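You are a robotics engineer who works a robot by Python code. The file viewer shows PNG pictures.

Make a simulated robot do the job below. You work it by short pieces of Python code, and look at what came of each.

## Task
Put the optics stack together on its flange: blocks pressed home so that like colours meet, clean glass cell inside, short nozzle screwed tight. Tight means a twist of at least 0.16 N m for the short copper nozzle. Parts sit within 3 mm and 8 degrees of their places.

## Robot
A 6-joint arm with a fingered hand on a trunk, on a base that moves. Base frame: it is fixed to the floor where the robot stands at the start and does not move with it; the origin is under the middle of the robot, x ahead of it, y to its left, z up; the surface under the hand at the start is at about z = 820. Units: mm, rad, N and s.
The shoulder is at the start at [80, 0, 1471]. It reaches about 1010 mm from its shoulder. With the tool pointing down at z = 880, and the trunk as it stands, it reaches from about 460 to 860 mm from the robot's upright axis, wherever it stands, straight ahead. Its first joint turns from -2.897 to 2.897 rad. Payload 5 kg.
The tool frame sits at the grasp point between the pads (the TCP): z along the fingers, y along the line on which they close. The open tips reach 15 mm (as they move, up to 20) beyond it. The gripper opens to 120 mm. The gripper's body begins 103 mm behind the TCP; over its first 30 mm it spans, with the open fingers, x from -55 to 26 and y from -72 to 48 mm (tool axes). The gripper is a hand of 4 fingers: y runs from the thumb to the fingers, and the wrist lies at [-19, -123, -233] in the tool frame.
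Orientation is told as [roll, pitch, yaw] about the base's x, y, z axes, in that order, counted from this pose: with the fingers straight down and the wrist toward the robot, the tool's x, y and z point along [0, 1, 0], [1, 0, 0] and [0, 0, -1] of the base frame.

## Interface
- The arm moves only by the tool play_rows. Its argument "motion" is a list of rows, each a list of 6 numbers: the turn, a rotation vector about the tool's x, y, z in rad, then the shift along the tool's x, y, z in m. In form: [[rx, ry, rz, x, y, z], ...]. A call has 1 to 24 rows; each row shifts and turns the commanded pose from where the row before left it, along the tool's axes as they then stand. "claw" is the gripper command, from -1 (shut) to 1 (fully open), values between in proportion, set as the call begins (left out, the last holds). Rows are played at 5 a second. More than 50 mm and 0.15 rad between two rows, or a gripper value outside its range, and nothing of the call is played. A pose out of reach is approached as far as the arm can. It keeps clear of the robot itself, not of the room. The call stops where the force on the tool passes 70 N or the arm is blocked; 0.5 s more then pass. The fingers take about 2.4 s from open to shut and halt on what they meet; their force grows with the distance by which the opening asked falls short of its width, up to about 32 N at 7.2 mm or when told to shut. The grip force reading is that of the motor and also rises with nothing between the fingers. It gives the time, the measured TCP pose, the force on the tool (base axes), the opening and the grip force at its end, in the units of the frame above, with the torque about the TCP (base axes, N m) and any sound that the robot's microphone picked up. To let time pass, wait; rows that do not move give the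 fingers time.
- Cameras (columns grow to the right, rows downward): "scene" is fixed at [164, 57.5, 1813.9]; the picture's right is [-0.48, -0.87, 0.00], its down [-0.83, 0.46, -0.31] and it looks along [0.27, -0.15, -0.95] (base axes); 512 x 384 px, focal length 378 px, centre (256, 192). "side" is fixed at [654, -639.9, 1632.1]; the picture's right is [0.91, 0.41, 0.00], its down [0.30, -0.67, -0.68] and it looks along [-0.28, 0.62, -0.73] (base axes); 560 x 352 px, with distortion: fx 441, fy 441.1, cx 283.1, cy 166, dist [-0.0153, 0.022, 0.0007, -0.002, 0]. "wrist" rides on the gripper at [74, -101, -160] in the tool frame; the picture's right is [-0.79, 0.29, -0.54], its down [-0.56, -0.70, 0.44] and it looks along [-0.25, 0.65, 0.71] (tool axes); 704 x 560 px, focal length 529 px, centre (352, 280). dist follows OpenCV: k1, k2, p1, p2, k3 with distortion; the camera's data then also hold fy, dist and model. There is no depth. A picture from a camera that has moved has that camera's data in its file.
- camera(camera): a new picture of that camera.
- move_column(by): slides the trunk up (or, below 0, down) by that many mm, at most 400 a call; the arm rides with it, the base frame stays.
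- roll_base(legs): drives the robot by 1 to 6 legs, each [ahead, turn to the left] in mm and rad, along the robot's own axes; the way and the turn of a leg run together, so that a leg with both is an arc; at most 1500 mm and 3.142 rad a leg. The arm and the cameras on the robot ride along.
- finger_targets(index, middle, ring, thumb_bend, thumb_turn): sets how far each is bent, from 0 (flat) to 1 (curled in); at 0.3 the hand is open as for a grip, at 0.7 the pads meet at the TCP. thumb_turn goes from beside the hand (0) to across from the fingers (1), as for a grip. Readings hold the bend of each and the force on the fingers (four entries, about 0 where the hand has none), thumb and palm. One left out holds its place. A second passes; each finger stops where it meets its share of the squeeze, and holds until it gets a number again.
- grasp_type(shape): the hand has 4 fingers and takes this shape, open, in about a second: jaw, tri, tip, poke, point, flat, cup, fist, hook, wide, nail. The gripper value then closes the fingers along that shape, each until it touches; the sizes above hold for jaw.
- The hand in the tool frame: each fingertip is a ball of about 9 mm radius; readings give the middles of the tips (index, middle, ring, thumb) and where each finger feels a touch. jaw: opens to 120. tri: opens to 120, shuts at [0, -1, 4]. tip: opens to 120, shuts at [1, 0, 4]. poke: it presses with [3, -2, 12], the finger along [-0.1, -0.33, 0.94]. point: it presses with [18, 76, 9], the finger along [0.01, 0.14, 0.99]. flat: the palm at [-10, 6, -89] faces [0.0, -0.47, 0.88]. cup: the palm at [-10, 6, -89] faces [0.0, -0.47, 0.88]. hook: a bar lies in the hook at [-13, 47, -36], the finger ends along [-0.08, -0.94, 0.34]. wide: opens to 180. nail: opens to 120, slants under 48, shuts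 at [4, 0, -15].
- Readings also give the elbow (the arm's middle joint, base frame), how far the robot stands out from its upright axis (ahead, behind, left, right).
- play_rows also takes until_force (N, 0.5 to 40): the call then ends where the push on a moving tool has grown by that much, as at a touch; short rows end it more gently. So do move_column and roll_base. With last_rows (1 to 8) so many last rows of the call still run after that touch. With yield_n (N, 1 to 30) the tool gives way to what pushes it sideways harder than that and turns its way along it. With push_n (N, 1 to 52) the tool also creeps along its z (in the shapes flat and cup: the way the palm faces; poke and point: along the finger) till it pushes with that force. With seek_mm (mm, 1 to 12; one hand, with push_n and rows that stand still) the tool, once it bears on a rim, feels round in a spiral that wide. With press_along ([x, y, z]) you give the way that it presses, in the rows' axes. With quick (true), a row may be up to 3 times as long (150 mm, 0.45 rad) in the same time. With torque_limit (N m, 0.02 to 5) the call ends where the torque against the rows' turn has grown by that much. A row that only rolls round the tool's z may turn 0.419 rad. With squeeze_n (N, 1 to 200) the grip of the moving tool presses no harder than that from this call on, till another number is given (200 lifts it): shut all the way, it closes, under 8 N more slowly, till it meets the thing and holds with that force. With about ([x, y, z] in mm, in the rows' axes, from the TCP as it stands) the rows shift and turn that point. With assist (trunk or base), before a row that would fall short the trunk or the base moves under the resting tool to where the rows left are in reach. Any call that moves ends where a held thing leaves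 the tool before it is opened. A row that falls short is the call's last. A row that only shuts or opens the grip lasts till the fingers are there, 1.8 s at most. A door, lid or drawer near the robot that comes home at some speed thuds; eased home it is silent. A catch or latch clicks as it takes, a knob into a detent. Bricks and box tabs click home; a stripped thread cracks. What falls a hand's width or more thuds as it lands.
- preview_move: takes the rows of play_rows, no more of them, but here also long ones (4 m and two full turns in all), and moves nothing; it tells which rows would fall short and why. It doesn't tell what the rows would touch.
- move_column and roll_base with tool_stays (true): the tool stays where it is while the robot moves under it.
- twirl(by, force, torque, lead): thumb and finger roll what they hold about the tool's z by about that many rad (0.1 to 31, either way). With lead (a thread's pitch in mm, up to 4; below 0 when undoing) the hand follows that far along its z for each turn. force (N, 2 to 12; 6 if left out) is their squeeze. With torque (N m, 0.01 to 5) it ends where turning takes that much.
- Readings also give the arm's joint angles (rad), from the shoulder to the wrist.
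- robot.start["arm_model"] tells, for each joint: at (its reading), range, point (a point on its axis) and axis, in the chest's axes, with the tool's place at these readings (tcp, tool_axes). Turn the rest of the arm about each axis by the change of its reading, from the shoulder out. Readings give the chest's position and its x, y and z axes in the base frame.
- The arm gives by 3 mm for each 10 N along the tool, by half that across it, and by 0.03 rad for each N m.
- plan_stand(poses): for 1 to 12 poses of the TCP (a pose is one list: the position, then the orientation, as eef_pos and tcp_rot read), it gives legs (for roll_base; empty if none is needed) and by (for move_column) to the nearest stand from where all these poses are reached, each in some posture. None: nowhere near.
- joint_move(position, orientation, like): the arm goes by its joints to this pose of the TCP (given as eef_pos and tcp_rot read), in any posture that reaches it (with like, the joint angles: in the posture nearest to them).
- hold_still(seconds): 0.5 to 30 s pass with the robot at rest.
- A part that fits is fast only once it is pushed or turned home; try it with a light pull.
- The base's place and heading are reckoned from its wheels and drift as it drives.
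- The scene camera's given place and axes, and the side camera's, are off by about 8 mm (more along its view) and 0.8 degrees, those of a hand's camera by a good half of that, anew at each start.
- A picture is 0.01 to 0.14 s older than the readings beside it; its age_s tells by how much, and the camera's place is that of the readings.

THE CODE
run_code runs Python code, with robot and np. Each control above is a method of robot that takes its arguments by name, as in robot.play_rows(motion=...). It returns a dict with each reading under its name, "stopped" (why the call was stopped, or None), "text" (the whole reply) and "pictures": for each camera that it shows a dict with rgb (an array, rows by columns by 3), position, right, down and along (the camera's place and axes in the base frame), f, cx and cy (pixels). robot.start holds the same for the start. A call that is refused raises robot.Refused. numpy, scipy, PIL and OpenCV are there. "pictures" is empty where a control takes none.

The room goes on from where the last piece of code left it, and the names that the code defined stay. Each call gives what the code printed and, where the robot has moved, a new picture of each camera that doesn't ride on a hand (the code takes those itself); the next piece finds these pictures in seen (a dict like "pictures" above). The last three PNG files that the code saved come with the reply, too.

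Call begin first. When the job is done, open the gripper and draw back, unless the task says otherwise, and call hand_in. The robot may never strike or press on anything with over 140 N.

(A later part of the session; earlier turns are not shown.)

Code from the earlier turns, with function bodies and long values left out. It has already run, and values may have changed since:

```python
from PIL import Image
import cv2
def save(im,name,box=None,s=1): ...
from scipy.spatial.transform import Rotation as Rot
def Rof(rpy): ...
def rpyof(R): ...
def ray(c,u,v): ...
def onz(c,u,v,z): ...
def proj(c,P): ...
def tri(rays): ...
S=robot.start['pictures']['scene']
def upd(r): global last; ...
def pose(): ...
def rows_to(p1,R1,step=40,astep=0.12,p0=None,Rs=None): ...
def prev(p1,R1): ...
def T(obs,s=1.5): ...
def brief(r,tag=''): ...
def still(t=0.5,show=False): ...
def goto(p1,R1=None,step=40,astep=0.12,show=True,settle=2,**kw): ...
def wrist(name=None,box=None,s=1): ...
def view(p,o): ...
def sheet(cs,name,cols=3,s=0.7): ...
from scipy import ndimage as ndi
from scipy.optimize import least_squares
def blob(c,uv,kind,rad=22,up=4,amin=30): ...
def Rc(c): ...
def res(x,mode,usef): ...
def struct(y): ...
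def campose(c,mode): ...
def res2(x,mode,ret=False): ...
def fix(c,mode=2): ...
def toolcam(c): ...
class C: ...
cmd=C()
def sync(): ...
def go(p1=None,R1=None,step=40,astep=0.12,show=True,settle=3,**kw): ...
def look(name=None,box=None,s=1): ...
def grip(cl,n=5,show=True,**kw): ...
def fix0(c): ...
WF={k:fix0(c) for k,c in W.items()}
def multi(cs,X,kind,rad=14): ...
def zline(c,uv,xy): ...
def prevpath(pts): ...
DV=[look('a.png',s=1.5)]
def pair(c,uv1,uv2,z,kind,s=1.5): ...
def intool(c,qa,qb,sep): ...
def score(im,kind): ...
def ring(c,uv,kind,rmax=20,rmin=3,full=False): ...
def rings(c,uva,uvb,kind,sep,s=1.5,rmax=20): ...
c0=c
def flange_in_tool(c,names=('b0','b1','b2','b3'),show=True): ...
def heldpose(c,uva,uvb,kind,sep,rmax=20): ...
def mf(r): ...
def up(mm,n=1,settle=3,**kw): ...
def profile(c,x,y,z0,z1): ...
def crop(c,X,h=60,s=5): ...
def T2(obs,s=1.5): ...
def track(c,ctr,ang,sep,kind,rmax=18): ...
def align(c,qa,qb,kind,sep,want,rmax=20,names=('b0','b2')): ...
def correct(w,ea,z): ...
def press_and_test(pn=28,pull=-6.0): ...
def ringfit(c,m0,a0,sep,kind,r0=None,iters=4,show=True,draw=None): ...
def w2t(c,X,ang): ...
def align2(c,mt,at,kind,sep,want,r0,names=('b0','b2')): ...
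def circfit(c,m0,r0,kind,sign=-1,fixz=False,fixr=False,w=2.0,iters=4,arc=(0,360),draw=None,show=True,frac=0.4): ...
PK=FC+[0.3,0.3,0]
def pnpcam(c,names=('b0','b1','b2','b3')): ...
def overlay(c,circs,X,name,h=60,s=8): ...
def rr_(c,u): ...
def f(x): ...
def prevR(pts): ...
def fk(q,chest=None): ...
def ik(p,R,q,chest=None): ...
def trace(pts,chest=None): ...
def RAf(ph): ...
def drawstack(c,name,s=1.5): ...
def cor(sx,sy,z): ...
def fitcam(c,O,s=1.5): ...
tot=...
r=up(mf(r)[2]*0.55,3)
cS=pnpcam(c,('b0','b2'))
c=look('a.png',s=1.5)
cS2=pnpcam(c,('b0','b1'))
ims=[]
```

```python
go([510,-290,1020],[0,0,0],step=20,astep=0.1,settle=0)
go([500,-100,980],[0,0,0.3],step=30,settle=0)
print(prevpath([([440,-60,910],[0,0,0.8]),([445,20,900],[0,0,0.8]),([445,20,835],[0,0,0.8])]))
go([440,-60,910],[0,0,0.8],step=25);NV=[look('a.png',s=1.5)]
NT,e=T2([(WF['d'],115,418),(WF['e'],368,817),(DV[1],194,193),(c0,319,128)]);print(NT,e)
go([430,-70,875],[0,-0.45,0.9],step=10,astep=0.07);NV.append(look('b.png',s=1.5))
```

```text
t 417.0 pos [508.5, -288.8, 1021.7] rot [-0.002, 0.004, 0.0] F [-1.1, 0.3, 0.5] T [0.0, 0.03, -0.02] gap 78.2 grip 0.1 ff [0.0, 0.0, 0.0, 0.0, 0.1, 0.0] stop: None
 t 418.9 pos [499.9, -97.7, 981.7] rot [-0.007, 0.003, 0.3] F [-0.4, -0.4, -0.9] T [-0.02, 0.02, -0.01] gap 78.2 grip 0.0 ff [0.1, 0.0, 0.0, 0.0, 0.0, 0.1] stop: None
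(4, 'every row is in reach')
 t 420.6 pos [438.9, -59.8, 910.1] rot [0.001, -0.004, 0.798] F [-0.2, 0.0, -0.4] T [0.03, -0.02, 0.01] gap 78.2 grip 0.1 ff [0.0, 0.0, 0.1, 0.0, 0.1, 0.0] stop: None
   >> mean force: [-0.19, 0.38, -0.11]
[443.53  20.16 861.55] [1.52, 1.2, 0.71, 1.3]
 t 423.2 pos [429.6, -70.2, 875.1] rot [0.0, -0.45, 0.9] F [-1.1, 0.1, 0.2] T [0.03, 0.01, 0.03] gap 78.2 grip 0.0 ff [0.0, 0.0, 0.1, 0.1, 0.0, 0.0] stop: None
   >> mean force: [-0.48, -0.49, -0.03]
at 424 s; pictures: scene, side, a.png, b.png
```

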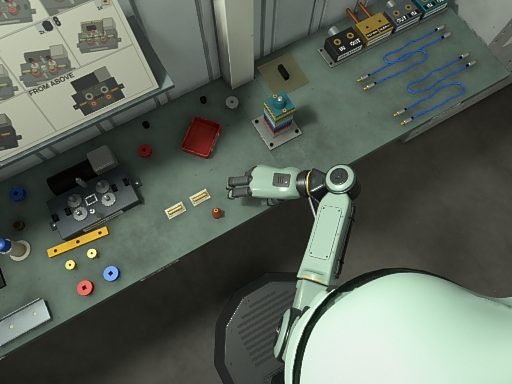

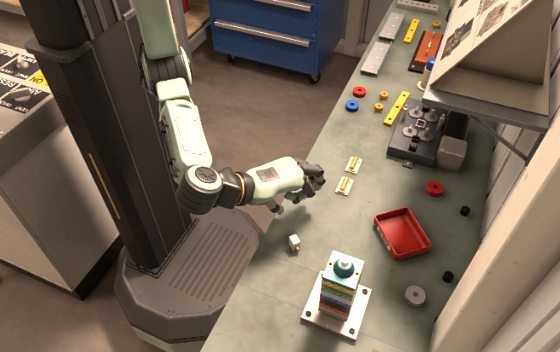

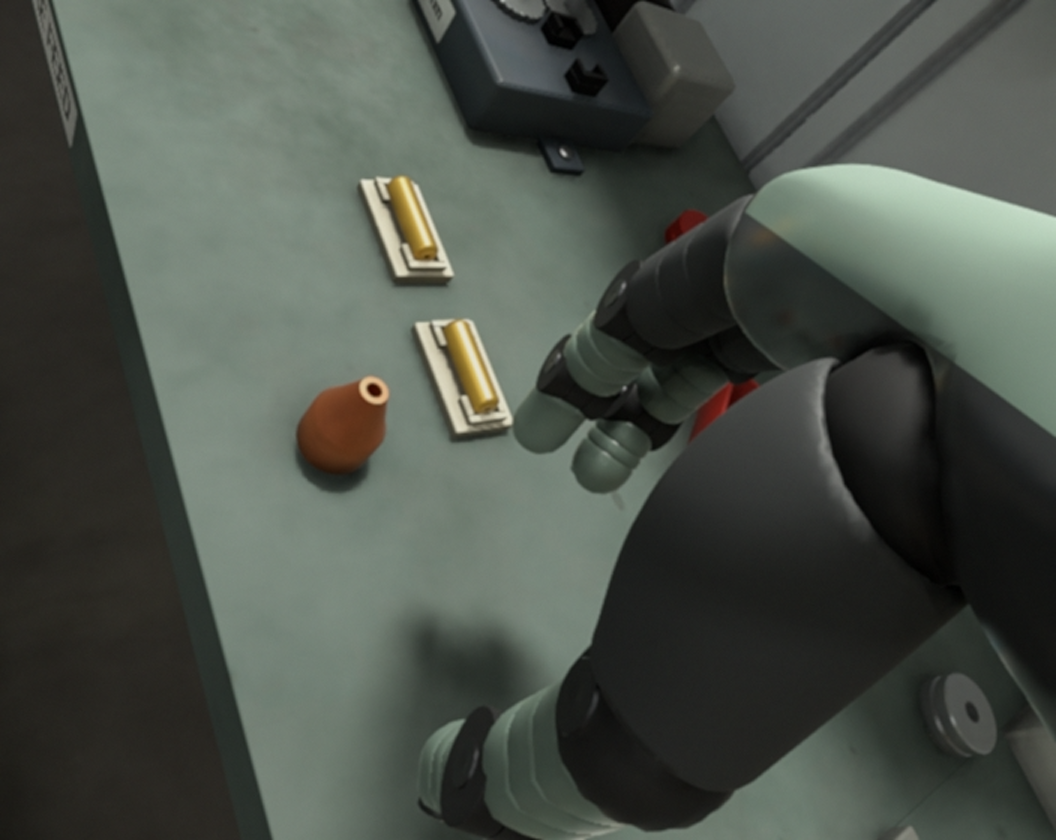

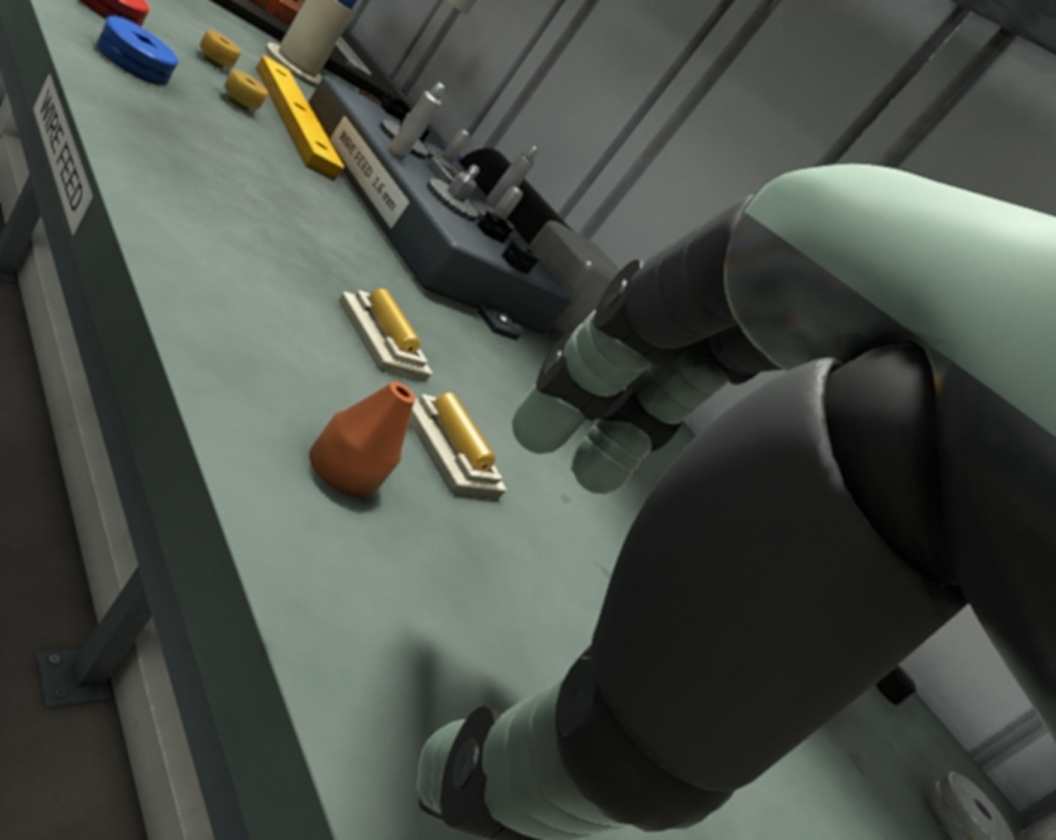

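```python
NT,e=T2([(NV[0],374,390),(NV[1],402,392),(DV[1],194,193),(c0,319,128),(WF['d'],115,418)]);print(NT,e)
ims=[]
for cc,uv in ((NV[1],(402,392)),(NV[0],(374,390)),(c0,(319,128))):
    X=onz(cc,*((np.array(uv)+.5)/1.5),NT[2])
    ims.append(overlay(cc,[(X,5.2,(0,255,255)),(X-[0,0,25],15,(0,255,0)),(X-[0,0,39],15,(0,0,255))],X-[0,0,22],None,55,6))
sheet(ims,'a.png',3,1)
# rectify the low view onto the vertical plane through the axis
cc=NV[1];X=onz(cc,402.5/1.5,392.5/1.5,NT[2]);v=X-cc['position'];h=np.cross(v,[0,0,1]);h/=np.linalg.norm(h)
a,b=np.meshgrid(np.arange(-25,25,0.06),np.arange(5,-55,-0.06));uv=proj(cc,X+a[...,None]*h+b[...,None]*np.array([0,0,1.]))
im=cv2.remap(cc['rgb'],(uv[...,0]-.5).astype(np.float32),(uv[...,1]-.5).astype(np.float32),cv2.INTER_CUBIC)
for k in range(0,60,5): cv2.line(im,(0,int(k/0.06)),(40,int(k/0.06)),(255,255,255),1);cv2.putText(im,str(5-k),(45,int(k/0.06)+5),0,0.5,(255,255,255))
for k in (-15,15): cv2.line(im,(int((k+25)/0.06),0),(int((k+25)/0.06),999),(255,255,255),1)
Image.fromarray(im).save('b.png')
```

```text
[444.58  21.73 859.52] [0.17, 0.38, 0.58, 0.69, 1.34]
at 424 s; pictures: a.png, b.png
```

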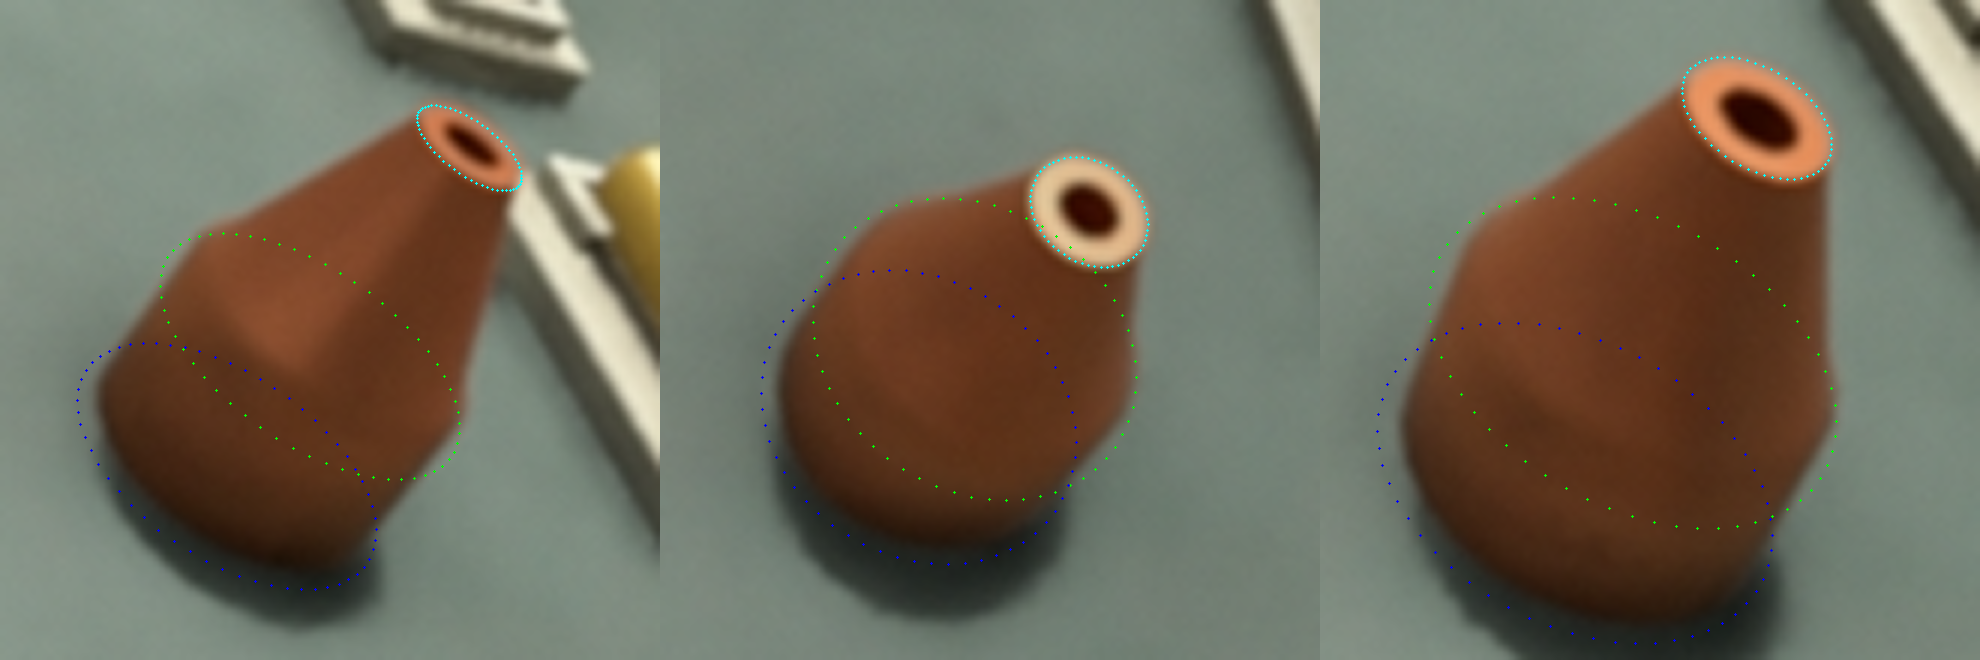

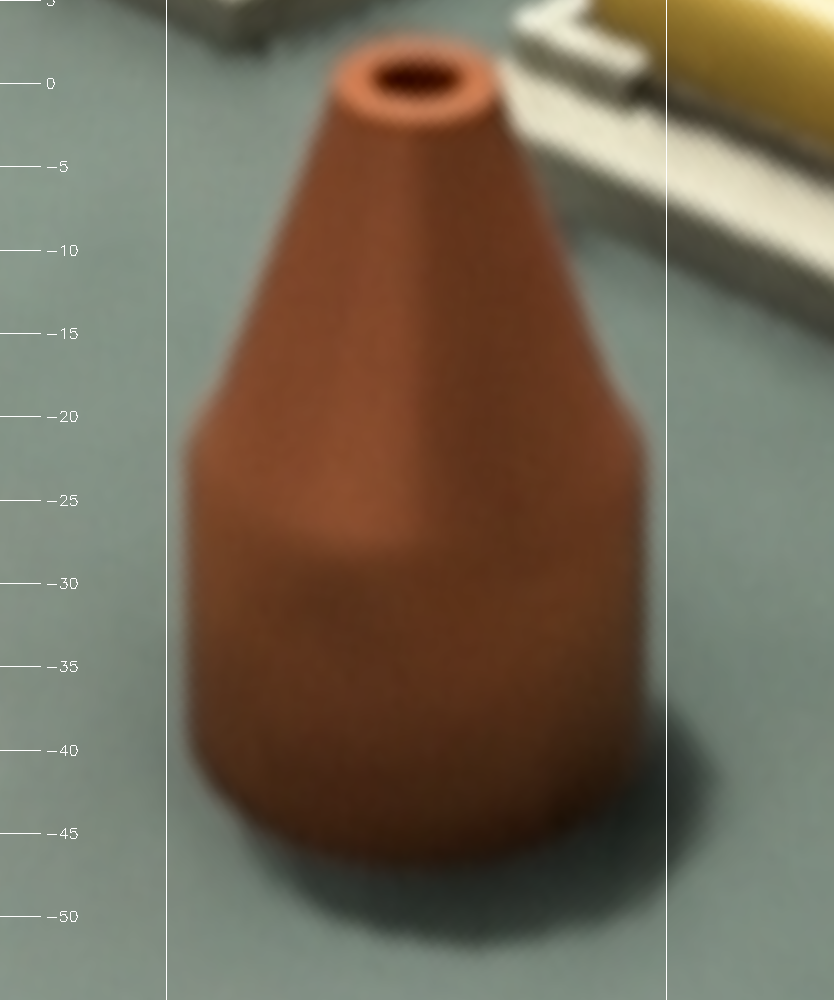

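```python
im=seen['scene']['rgb'][180:280,0:90].astype(float);im=(255*(im/255)**0.6).astype(np.uint8);save(im,'a.png',None,10)
print(onz(S,19,226,830))
im=seen['side']['rgb'][0:140,350:490].astype(float);im=(255*(im/255)**0.8).astype(np.uint8);save(im,'b.png',None,7)
im=NV[1]['rgb'][0:130,130:330].astype(float);im=(255*(im/255)**0.6).astype(np.uint8);save(im,'c.png',None,5)
```

```text
[663.76 501.01 830.  ]
at 424 s; pictures: a.png, b.png, c.png
```

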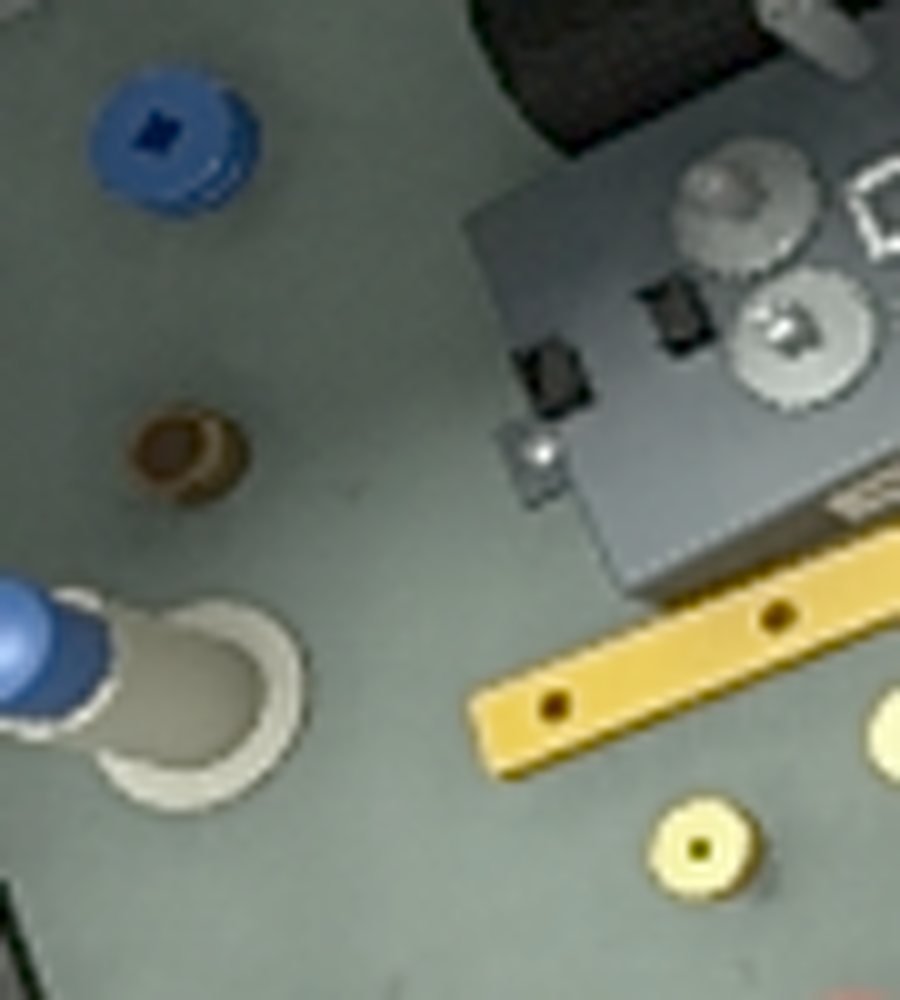

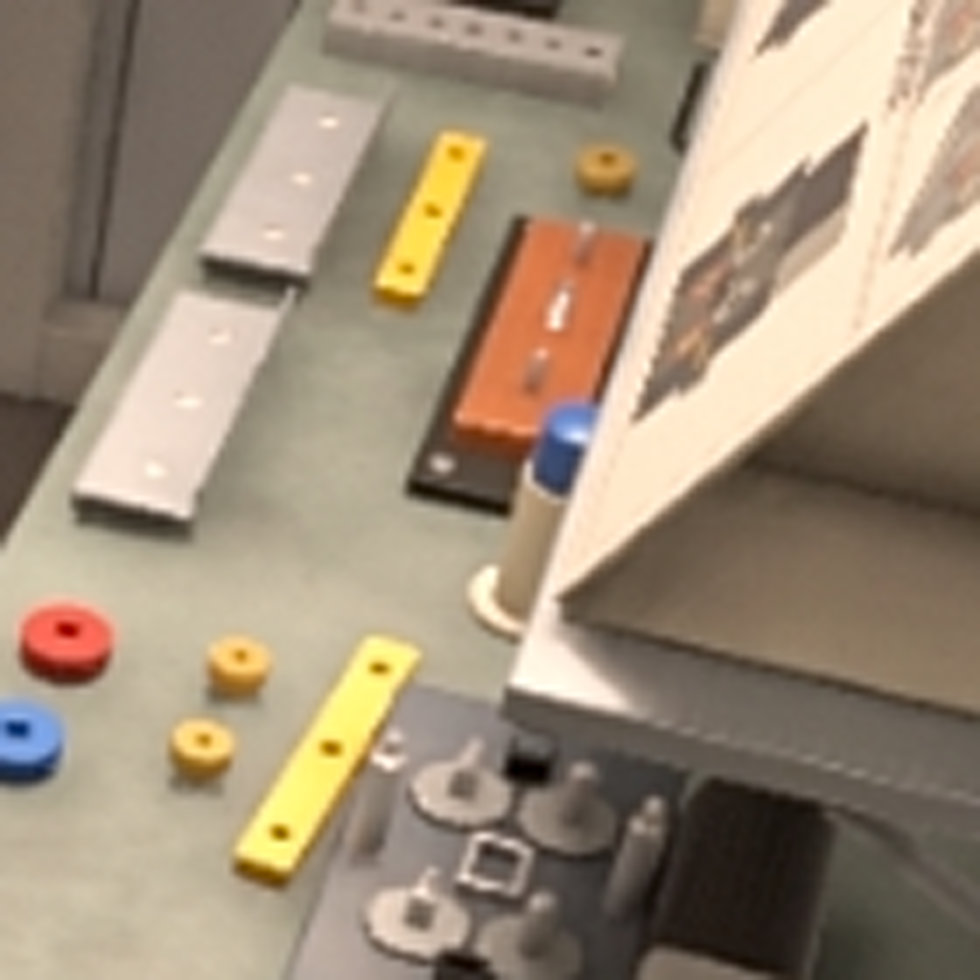

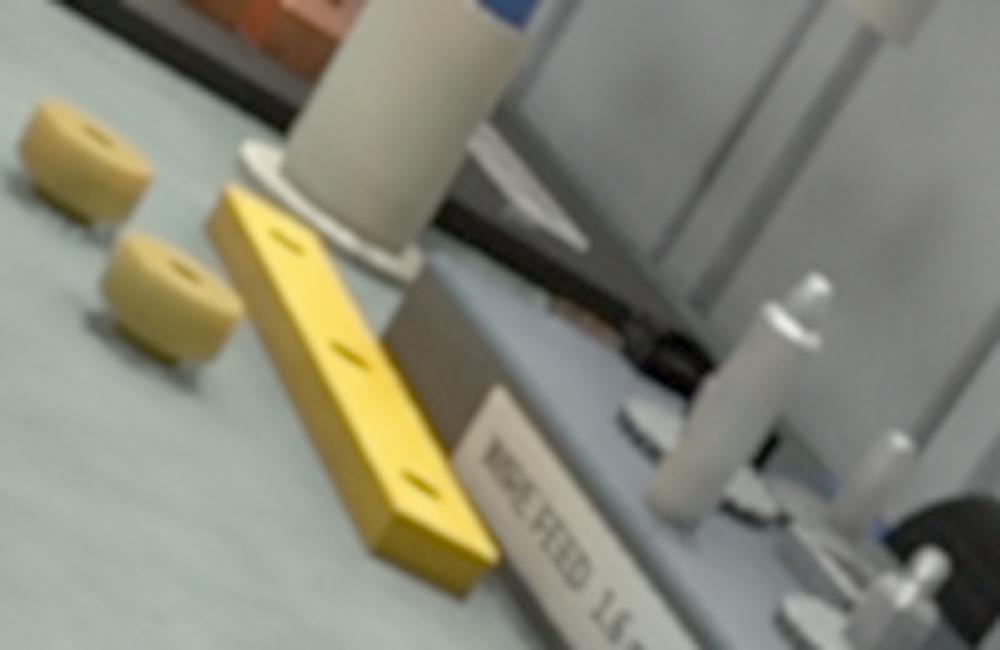

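```python
go([435,-40,905],[0,0,0.8],step=12,astep=0.08,settle=0)
grip(-0.15,n=4,show=False)
go([NT[0],NT[1],905],step=15)
go([NT[0],NT[1],870],step=8,until_force=3)
c=look('a.png',(220,240,480,520),3.8)
m0,_=w2t(c,NT,0);print(m0)
nt=circfit(toolcam(c),m0,5.2,'bright',-1,fixz=True,w=2.0,draw='b.png')
```

```text
t 425.4 pos [435.4, -40.7, 905.8] rot [0.005, 0.002, 0.802] F [0.7, -0.3, -0.3] T [0.03, 0.0, -0.01] gap 78.2 grip 0.0 ff [0.0, 0.1, 0.1, 0.0, 0.0, 0.0] stop: None
 t 428.8 pos [443.4, 21.7, 904.1] rot [0.003, 0.0, 0.802] F [-0.2, -0.1, -0.2] T [0.03, -0.02, -0.01] gap 49.4 grip 0.1 ff [0.1, 0.1, 0.0, 0.0, 0.0, 0.0] stop: None
   >> mean force: [0.37, 0.2, -0.08]
 t 431.0 pos [442.1, 21.1, 871.0] rot [0.003, 0.0, 0.802] F [0.6, 0.4, -0.1] T [-0.02, -0.02, 0.0] gap 49.4 grip 0.0 ff [0.1, 0.1, 0.0, 0.1, 0.0, 0.0] stop: None
   >> mean force: [-0.04, -0.03, 0.56]
[-1.54  2.1  10.99]
circ [-1.22  1.03 10.99  5.43] n 50 mad 0.127
at 432 s; pictures: scene, side, a.png, b.png
```

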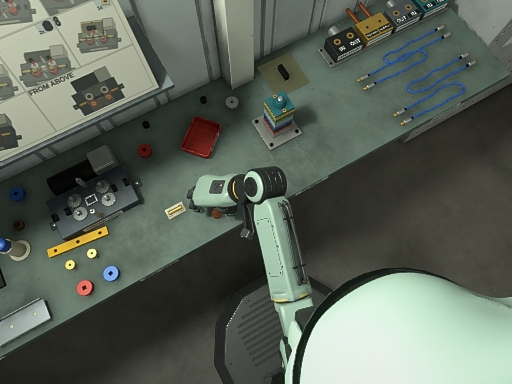

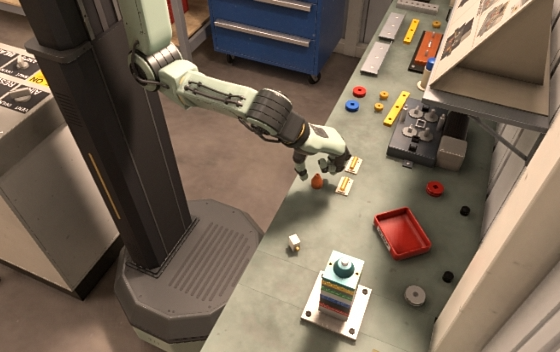

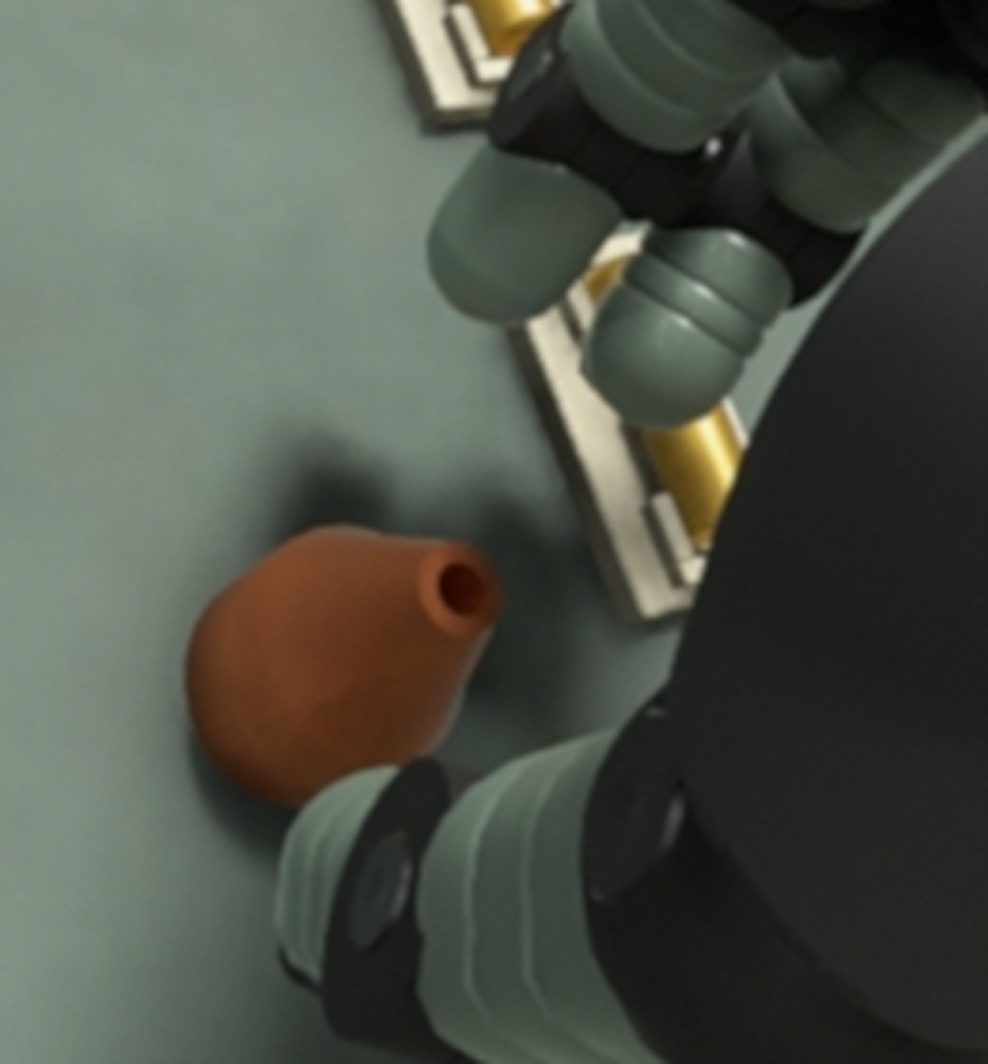

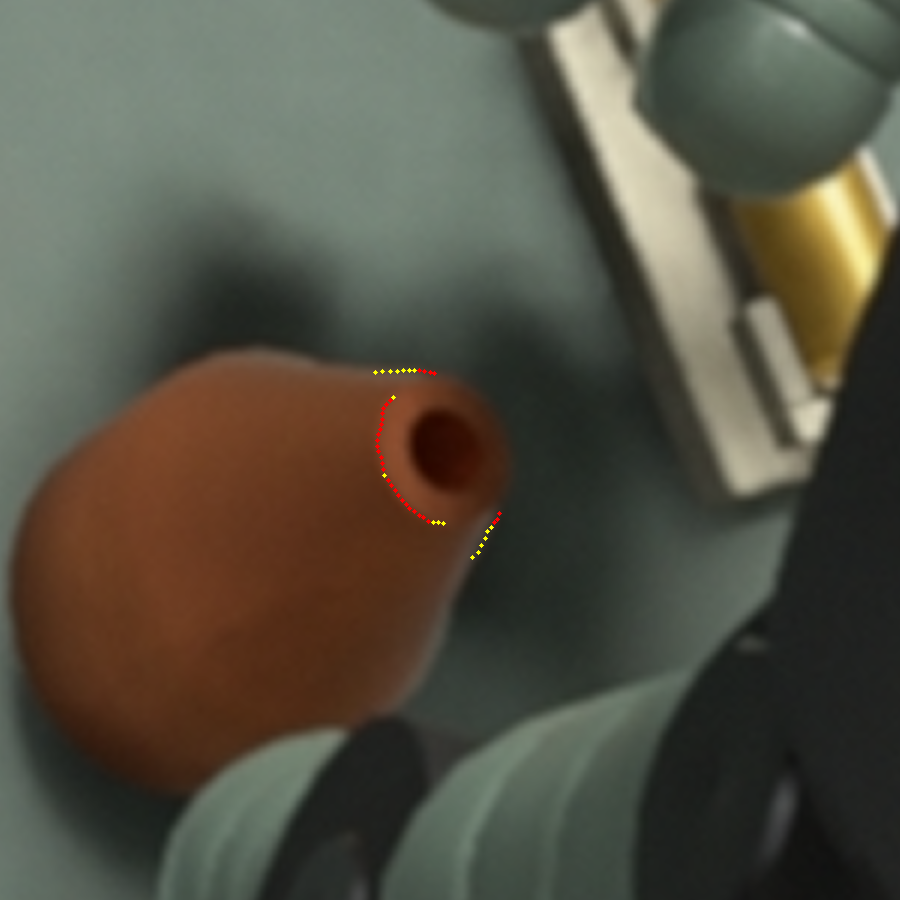

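```python
t=toolcam(c);zb=w2t(c,np.array([0,0,824.]),0)[0][2]
print('tray edge in tool',onz(t,220+640/3.8,240+622/3.8,47),onz(t,220+425/3.8,240+125/3.8,47))
nt=circfit(t,m0,2.7,'bright',+1,fixz=True,w=1.5)
grip(-0.25,n=3,show=False)
p=cmd.p+cmd.R@np.array([nt[0]-0.2,nt[1]-1.6,0]);
go([p[0],p[1],843],step=6,until_force=3)
r=go([p[0],p[1],833],step=0.7,until_force=1.5,settle=0)
still(0.5,True)
c=look('a.png',(260,240,480,500),4)
```

```text
tray edge in tool [-41.78  32.33  47.  ] [12.93 82.98 47.  ]
circ [-0.9   0.83 10.99  2.77] n 58 mad 0.021
 t 434.4 pos [444.6, 20.7, 843.3] rot [0.002, -0.002, 0.801] F [0.4, -1.2, -0.4] T [-0.05, 0.01, -0.04] gap 45.3 grip 0.0 ff [0.1, 0.0, 0.1, 0.1, 0.0, 0.1] stop: None
   >> mean force: [0.5, 0.14, -0.08]
 t 437.9 pos [444.3, 19.7, 835.5] rot [0.004, -0.002, 0.801] F [-1.1, -0.2, 0.5] T [-0.02, 0.01, -0.02] gap 46.2 grip 0.0 ff [0.1, 0.4, 0.1, 0.1, 0.1, 0.0] stop: stopped in row 15: the force on the tool changed by as much as was asked; the commanded pose now lies on the row's line, as far along as the tool got
   >> touch: [-, [-17.0, 28.9, 15.4], -, -] | stopped in row 15: the force on the tool changed by as much as was asked; the commanded pose now lies on the row's line, as far along as the tool got
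still t 439.0 pos [444.3, 19.7, 835.7] rot [0.004, -0.002, 0.801] F [-0.5, 0.0, 0.8] T [0.03, -0.02, -0.01] gap 45.1 grip 0.1 ff [0.6, 0.0, 0.0, 0.0, 0.0, 0.0] stop: None
   >> mean force: [-0.17, 0.14, 0.34] | touch: [[16.1, 33.2, 15.2], -, -, -]
at 439 s; pictures: scene, side, a.png
```

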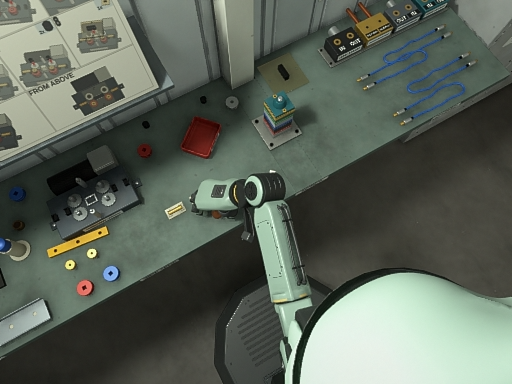

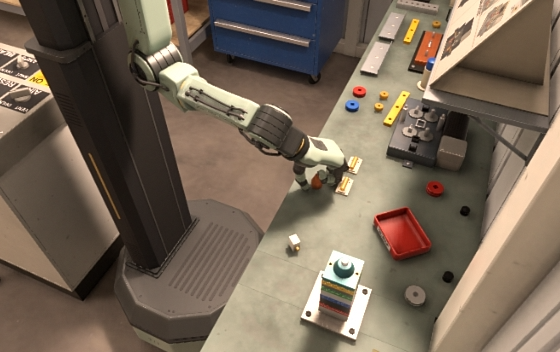

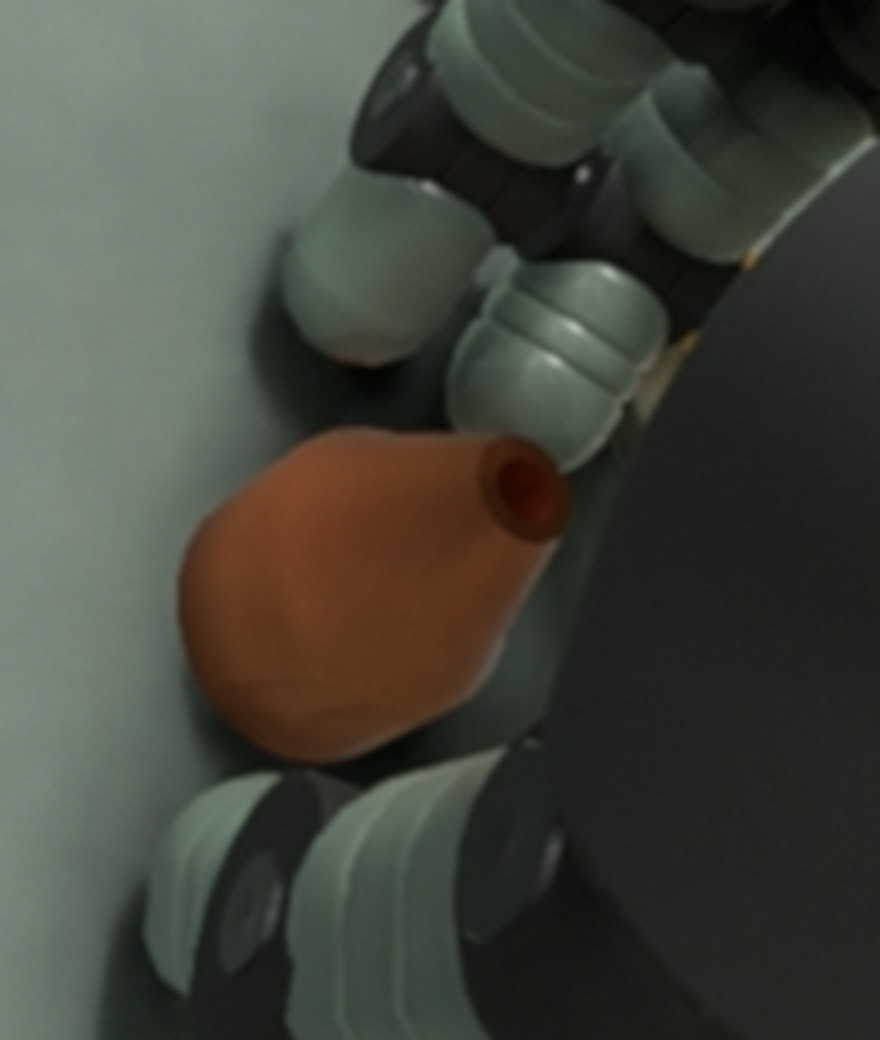

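```python
cN0=c
up(0.8,settle=2);cmd.p=cmd.p+[0,0,0.8]
r=grip(-1,n=8,squeeze_n=7.5)
go(cmd.p+[0,0,30],step=8)
cN1=look('a.png',(260,240,480,500),4)
def cmask(c):
    im=c['rgb'].astype(np.float32)+6;return (im[...,0]-im[...,1])/(im[...,0]+im[...,1])
def nozfit(c,x0,free,show=True,draw=None):
    """x = base centre (3), tilt (2), R, H ; tool frame, axis along -z"""
    t=toolcam(c);m=ndi.gaussian_filter(cmask(c),0.6);x=np.array(x0,float)
    def rings_(x):
        Rr=Rot.from_rotvec([x[3],x[4],0]).as_matrix();th=np.linspace(0,2*np.pi,120,endpoint=False);out=[]
        for h,r in [(0,x[5]-0.8),(0.8,x[5]),(15.5,x[5]),(19.5,x[5]-2.0),(x[6],5.2)]:
            out.append(proj(t,x[:3]+np.c_[r*np.cos(th),r*np.sin(th),-h+0*th]@Rr.T))
        return out,proj(t,x[:3]+Rr@np.array([0,0,-x[6]]))
    def sd(x,pts):
        o,_=rings_(x);ds=[]
        for a,b in zip(o[:-1],o[1:]):
            hull=cv2.convexHull(np.vstack([a,b]).astype(np.float32))[:,0].astype(float)
            e=np.roll(hull,-1,0)-hull;n=np.c_[e[:,1],-e[:,0]];n/=np.linalg.norm(n,axis=1)[:,None]+1e-9
            if ((hull.mean(0)-hull[0])@n[0])>0: n=-n
            ds.append((pts@n.T-(hull*n).sum(1)).max(1))
        return np.min(ds,0)
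    from skimage_stub import contours
    return
import types,sys
def contours(c,thr=0.13):
    m=cv2.resize(ndi.gaussian_filter(cmask(c),0.5),None,fx=4,fy=4,interpolation=cv2.INTER_LINEAR)>thr
    cs,_=cv2.findContours(m.astype(np.uint8),cv2.RETR_EXTERNAL,cv2.CHAIN_APPROX_NONE)
    cs=[k for k in cs if len(k)>300];k=min(cs,key=lambda k:np.linalg.norm(k[:,0].mean(0)/4-[355,385]))
    return (k[::4,0]+0.5)/4
def nozrings(c,x):
    t=toolcam(c);Rr=Rot.from_rotvec([x[3],x[4],0]).as_matrix();th=np.linspace(0,2*np.pi,120,endpoint=False)
    return [proj(t,x[:3]+np.c_[r*np.cos(th),r*np.sin(th),-h+0*th]@Rr.T) for h,r in [(0,x[5]-0.8),(0.8,x[5]),(15.5,x[5]),(19.5,x[5]-2.0),(x[6],5.2)]]
def sdist(o,pts):
    ds=[]
    for a,b in zip(o[:-1],o[1:]):
        P_=np.vstack([a,b]);hull=P_[cv2.convexHull(P_.astype(np.float32),returnPoints=False)[:,0]]
        e=np.roll(hull,-1,0)-hull;n=np.c_[e[:,1],-e[:,0]];n/=np.linalg.norm(n,axis=1)[:,None]+1e-9
        if ((hull.mean(0)-hull[0])@n[0])>0: n=-n
        ds.append((pts@n.T-(hull*n).sum(1)).max(1))
    return np.min(ds,0)
def nozfit(c,x0,free,draw=None):
    pts=contours(c);x=np.array(x0,float)
    def f(z):
        y=x.copy();y[free]=z;return sdist(nozrings(c,y),pts)
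    for fs in (2,0.7,0.3):
        so=least_squares(f,x[free],loss='cauchy',f_scale=fs,diff_step=None,x_scale=[0.03 if i in(3,4) else 1 for i in free]);x[free]=so.x
    print('noz base',x[:3],'tilt deg',np.degrees(x[3:5]),'R,H',x[5:],'inl',(np.abs(so.fun)<0.6).mean().round(2))
    if draw:
        im=cv2.resize(c['rgb'],None,fx=5,fy=5,interpolation=cv2.INTER_CUBIC)
        for q,r_ in zip(pts,so.fun): cv2.circle(im,tuple(int(v) for v in q*5),2,(0,255,0) if abs(r_)<0.6 else (255,0,255),-1)
        for o in nozrings(c,x):
            for q in o[::2]: cv2.circle(im,tuple(int(v) for v in q*5),1,(255,255,255),-1)
        save(im,draw,(1350,1450,2300,2400))
    return x
xn0=nozfit(cN0,[0,1.5,15.3,0,0,13.8,38],[0,1,5,6],'b.png')
xn=nozfit(cN1,xn0+[0,0,0.5,0,0,0,0],[0,1,3,4],'c.png')
```

```text
up 0.8 [444.1, 20.1, 836.0] [-0.1, 0.01, -0.23] None []
 t 442.9 pos [444.1, 20.3, 836.2] rot [0.004, -0.002, 0.801] F [-0.4, 0.2, -0.1] T [0.01, 0.0, -0.01] gap 18.5 grip 6.5 ff [3.6, 2.9, 0.0, 0.1, 6.4, 0.1] stop: None
   >> mean force: [-0.15, -0.1, 0.16] | touch: [[8.4, 10.5, 5.1], [-7.6, 8.4, 5.1], -, [0.4, -15.3, 3.2]]
   tips [[10.5, 15.8, 5.0], [-12.4, 14.7, 4.4], [-32.8, -5.0, -77.0], [-0.5, -23.6, 2.6]]
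 t 444.4 pos [444.1, 20.3, 864.6] rot [0.002, 0.0, 0.801] F [0.0, 0.1, -1.3] T [0.0, 0.0, -0.01] gap 18.3 grip 7.8 ff [4.4, 3.1, 0.1, 0.0, 7.3, 0.0] stop: None
   >> mean force: [0.09, -0.17, -0.54] | touch: [[7.7, 10.1, 4.6], [-8.5, 9.0, 5.2], -, [-0.4, -15.0, 3.7]]
noz base [-0.04  2.01 15.3 ] tilt deg [0. 0.] R,H [13.98 37.84] inl 0.44
noz base [-0.36  0.06 15.8 ] tilt deg [ 0.38 -2.46] R,H [13.98 37.84] inl 0.44
at 445 s; pictures: scene, side, a.png, b.png, c.png
```

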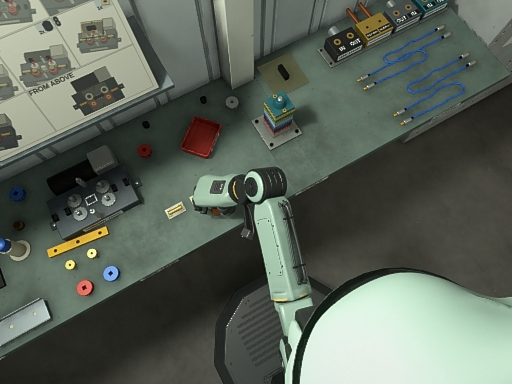

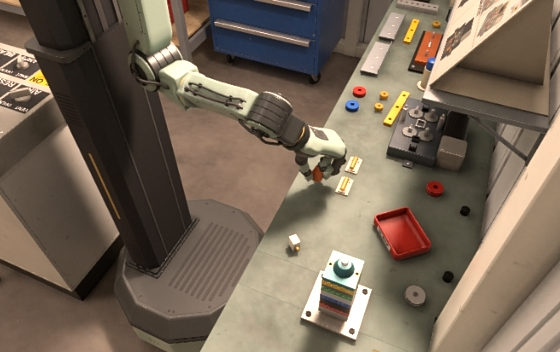

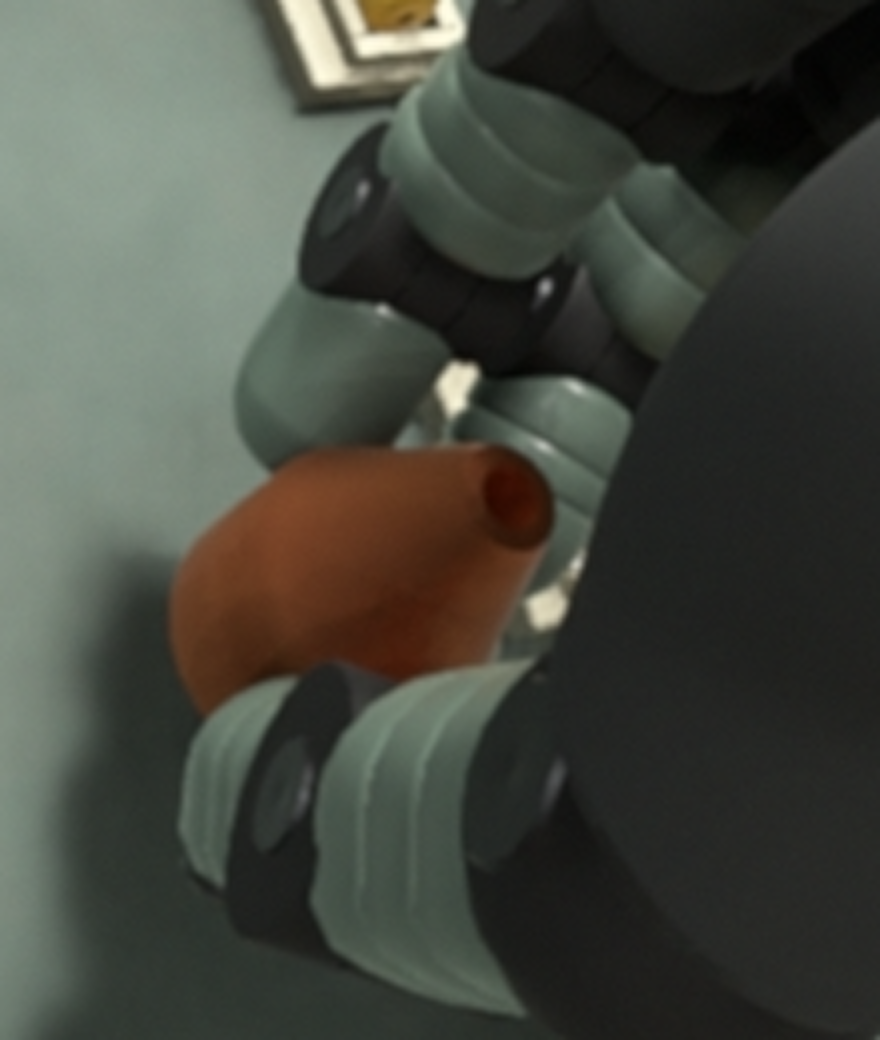

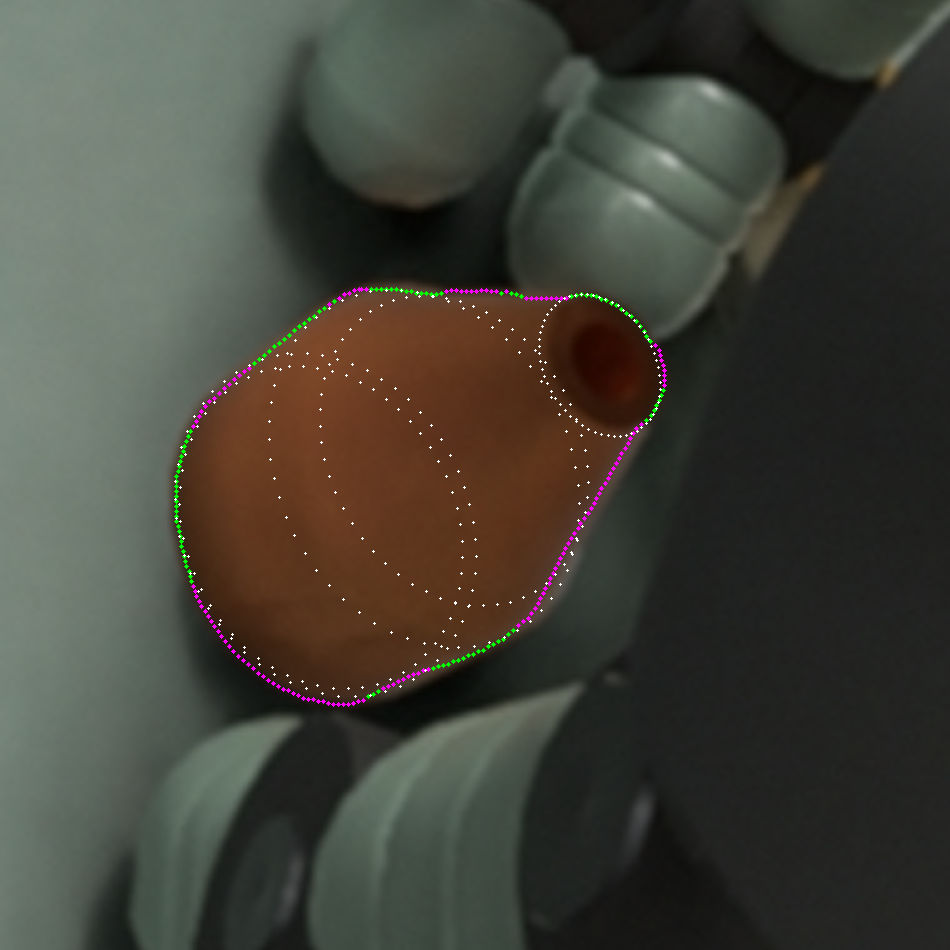

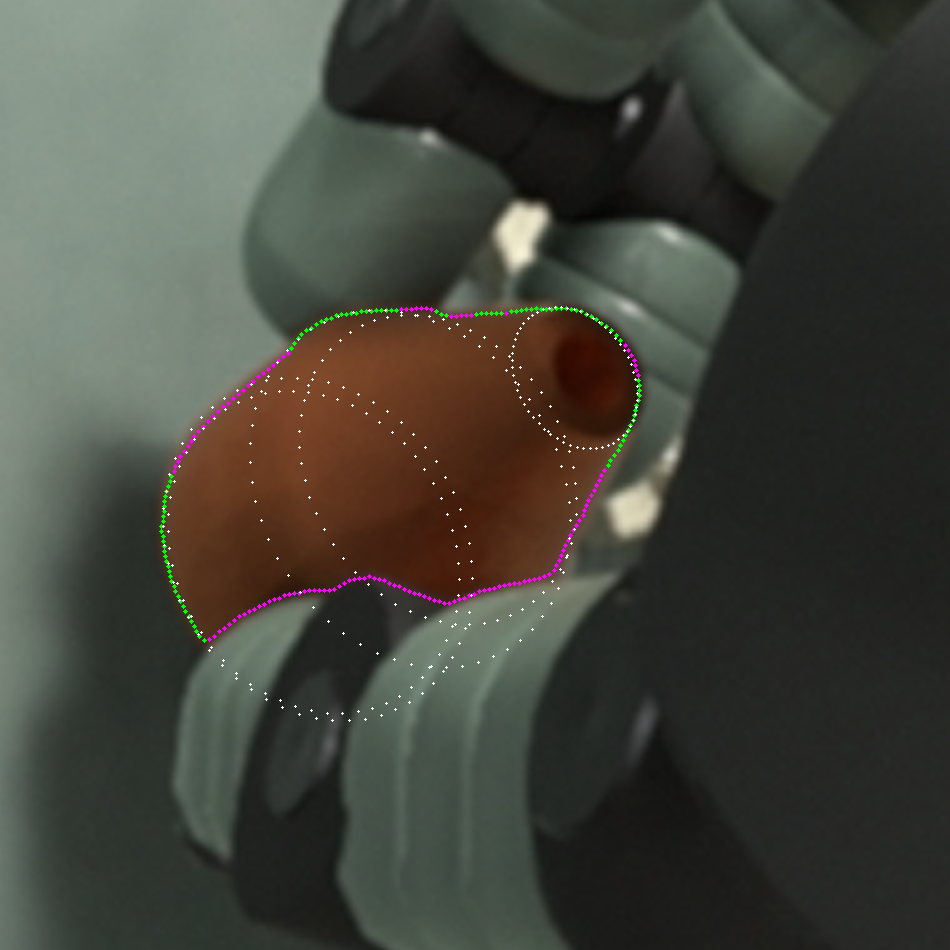

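```python
t=toolcam(cN0)
def bore(c,m0):
    return circfit(toolcam(c),m0,2.75,'bright',+1,fixz=True,fixr=True,w=1.3,frac=0.3)
top0=onz(t,260+524/4,240+488/4,-22.6);print(top0)
top1=onz(t,260+516/4,240+496/4,-22.1);print(top1)
print(bore(cN0,top0),bore(cN1,top1))
def touches(n=4):
    T_=[]
    for i in range(n):
        r=still(0.5);l=[x for x in r['text'].split('\n') if x.startswith('touch')][0]
        T_.append(eval(l[6:].replace(', -,',',').replace(', -]',']')))
    return np.mean(T_,0)
tp=touches(2);print(tp)
def cen(tp):
    s=least_squares(lambda x:np.linalg.norm(tp[:,:2]-x[:2],axis=1)-x[2],[0,0,13]);return s.x
print(cen(tp))
```

```text
[ -0.24   2.52 -22.6 ]
[  0.03   1.69 -22.1 ]
circ [ -0.13   2.43 -22.6    2.75] n 83 mad 0.06
circ [  0.72   3.29 -22.1    2.75] n 56 mad 0.375
[ -0.13   2.43 -22.6    2.75] [  0.72   3.29 -22.1    2.75]
[[  7.9    9.75   5.3 ]
 [ -8.     8.75   5.1 ]
 [  0.2  -14.9    3.75]]
[ 0.63 -1.51 13.4 ]
at 446 s; pictures: scene, side
```

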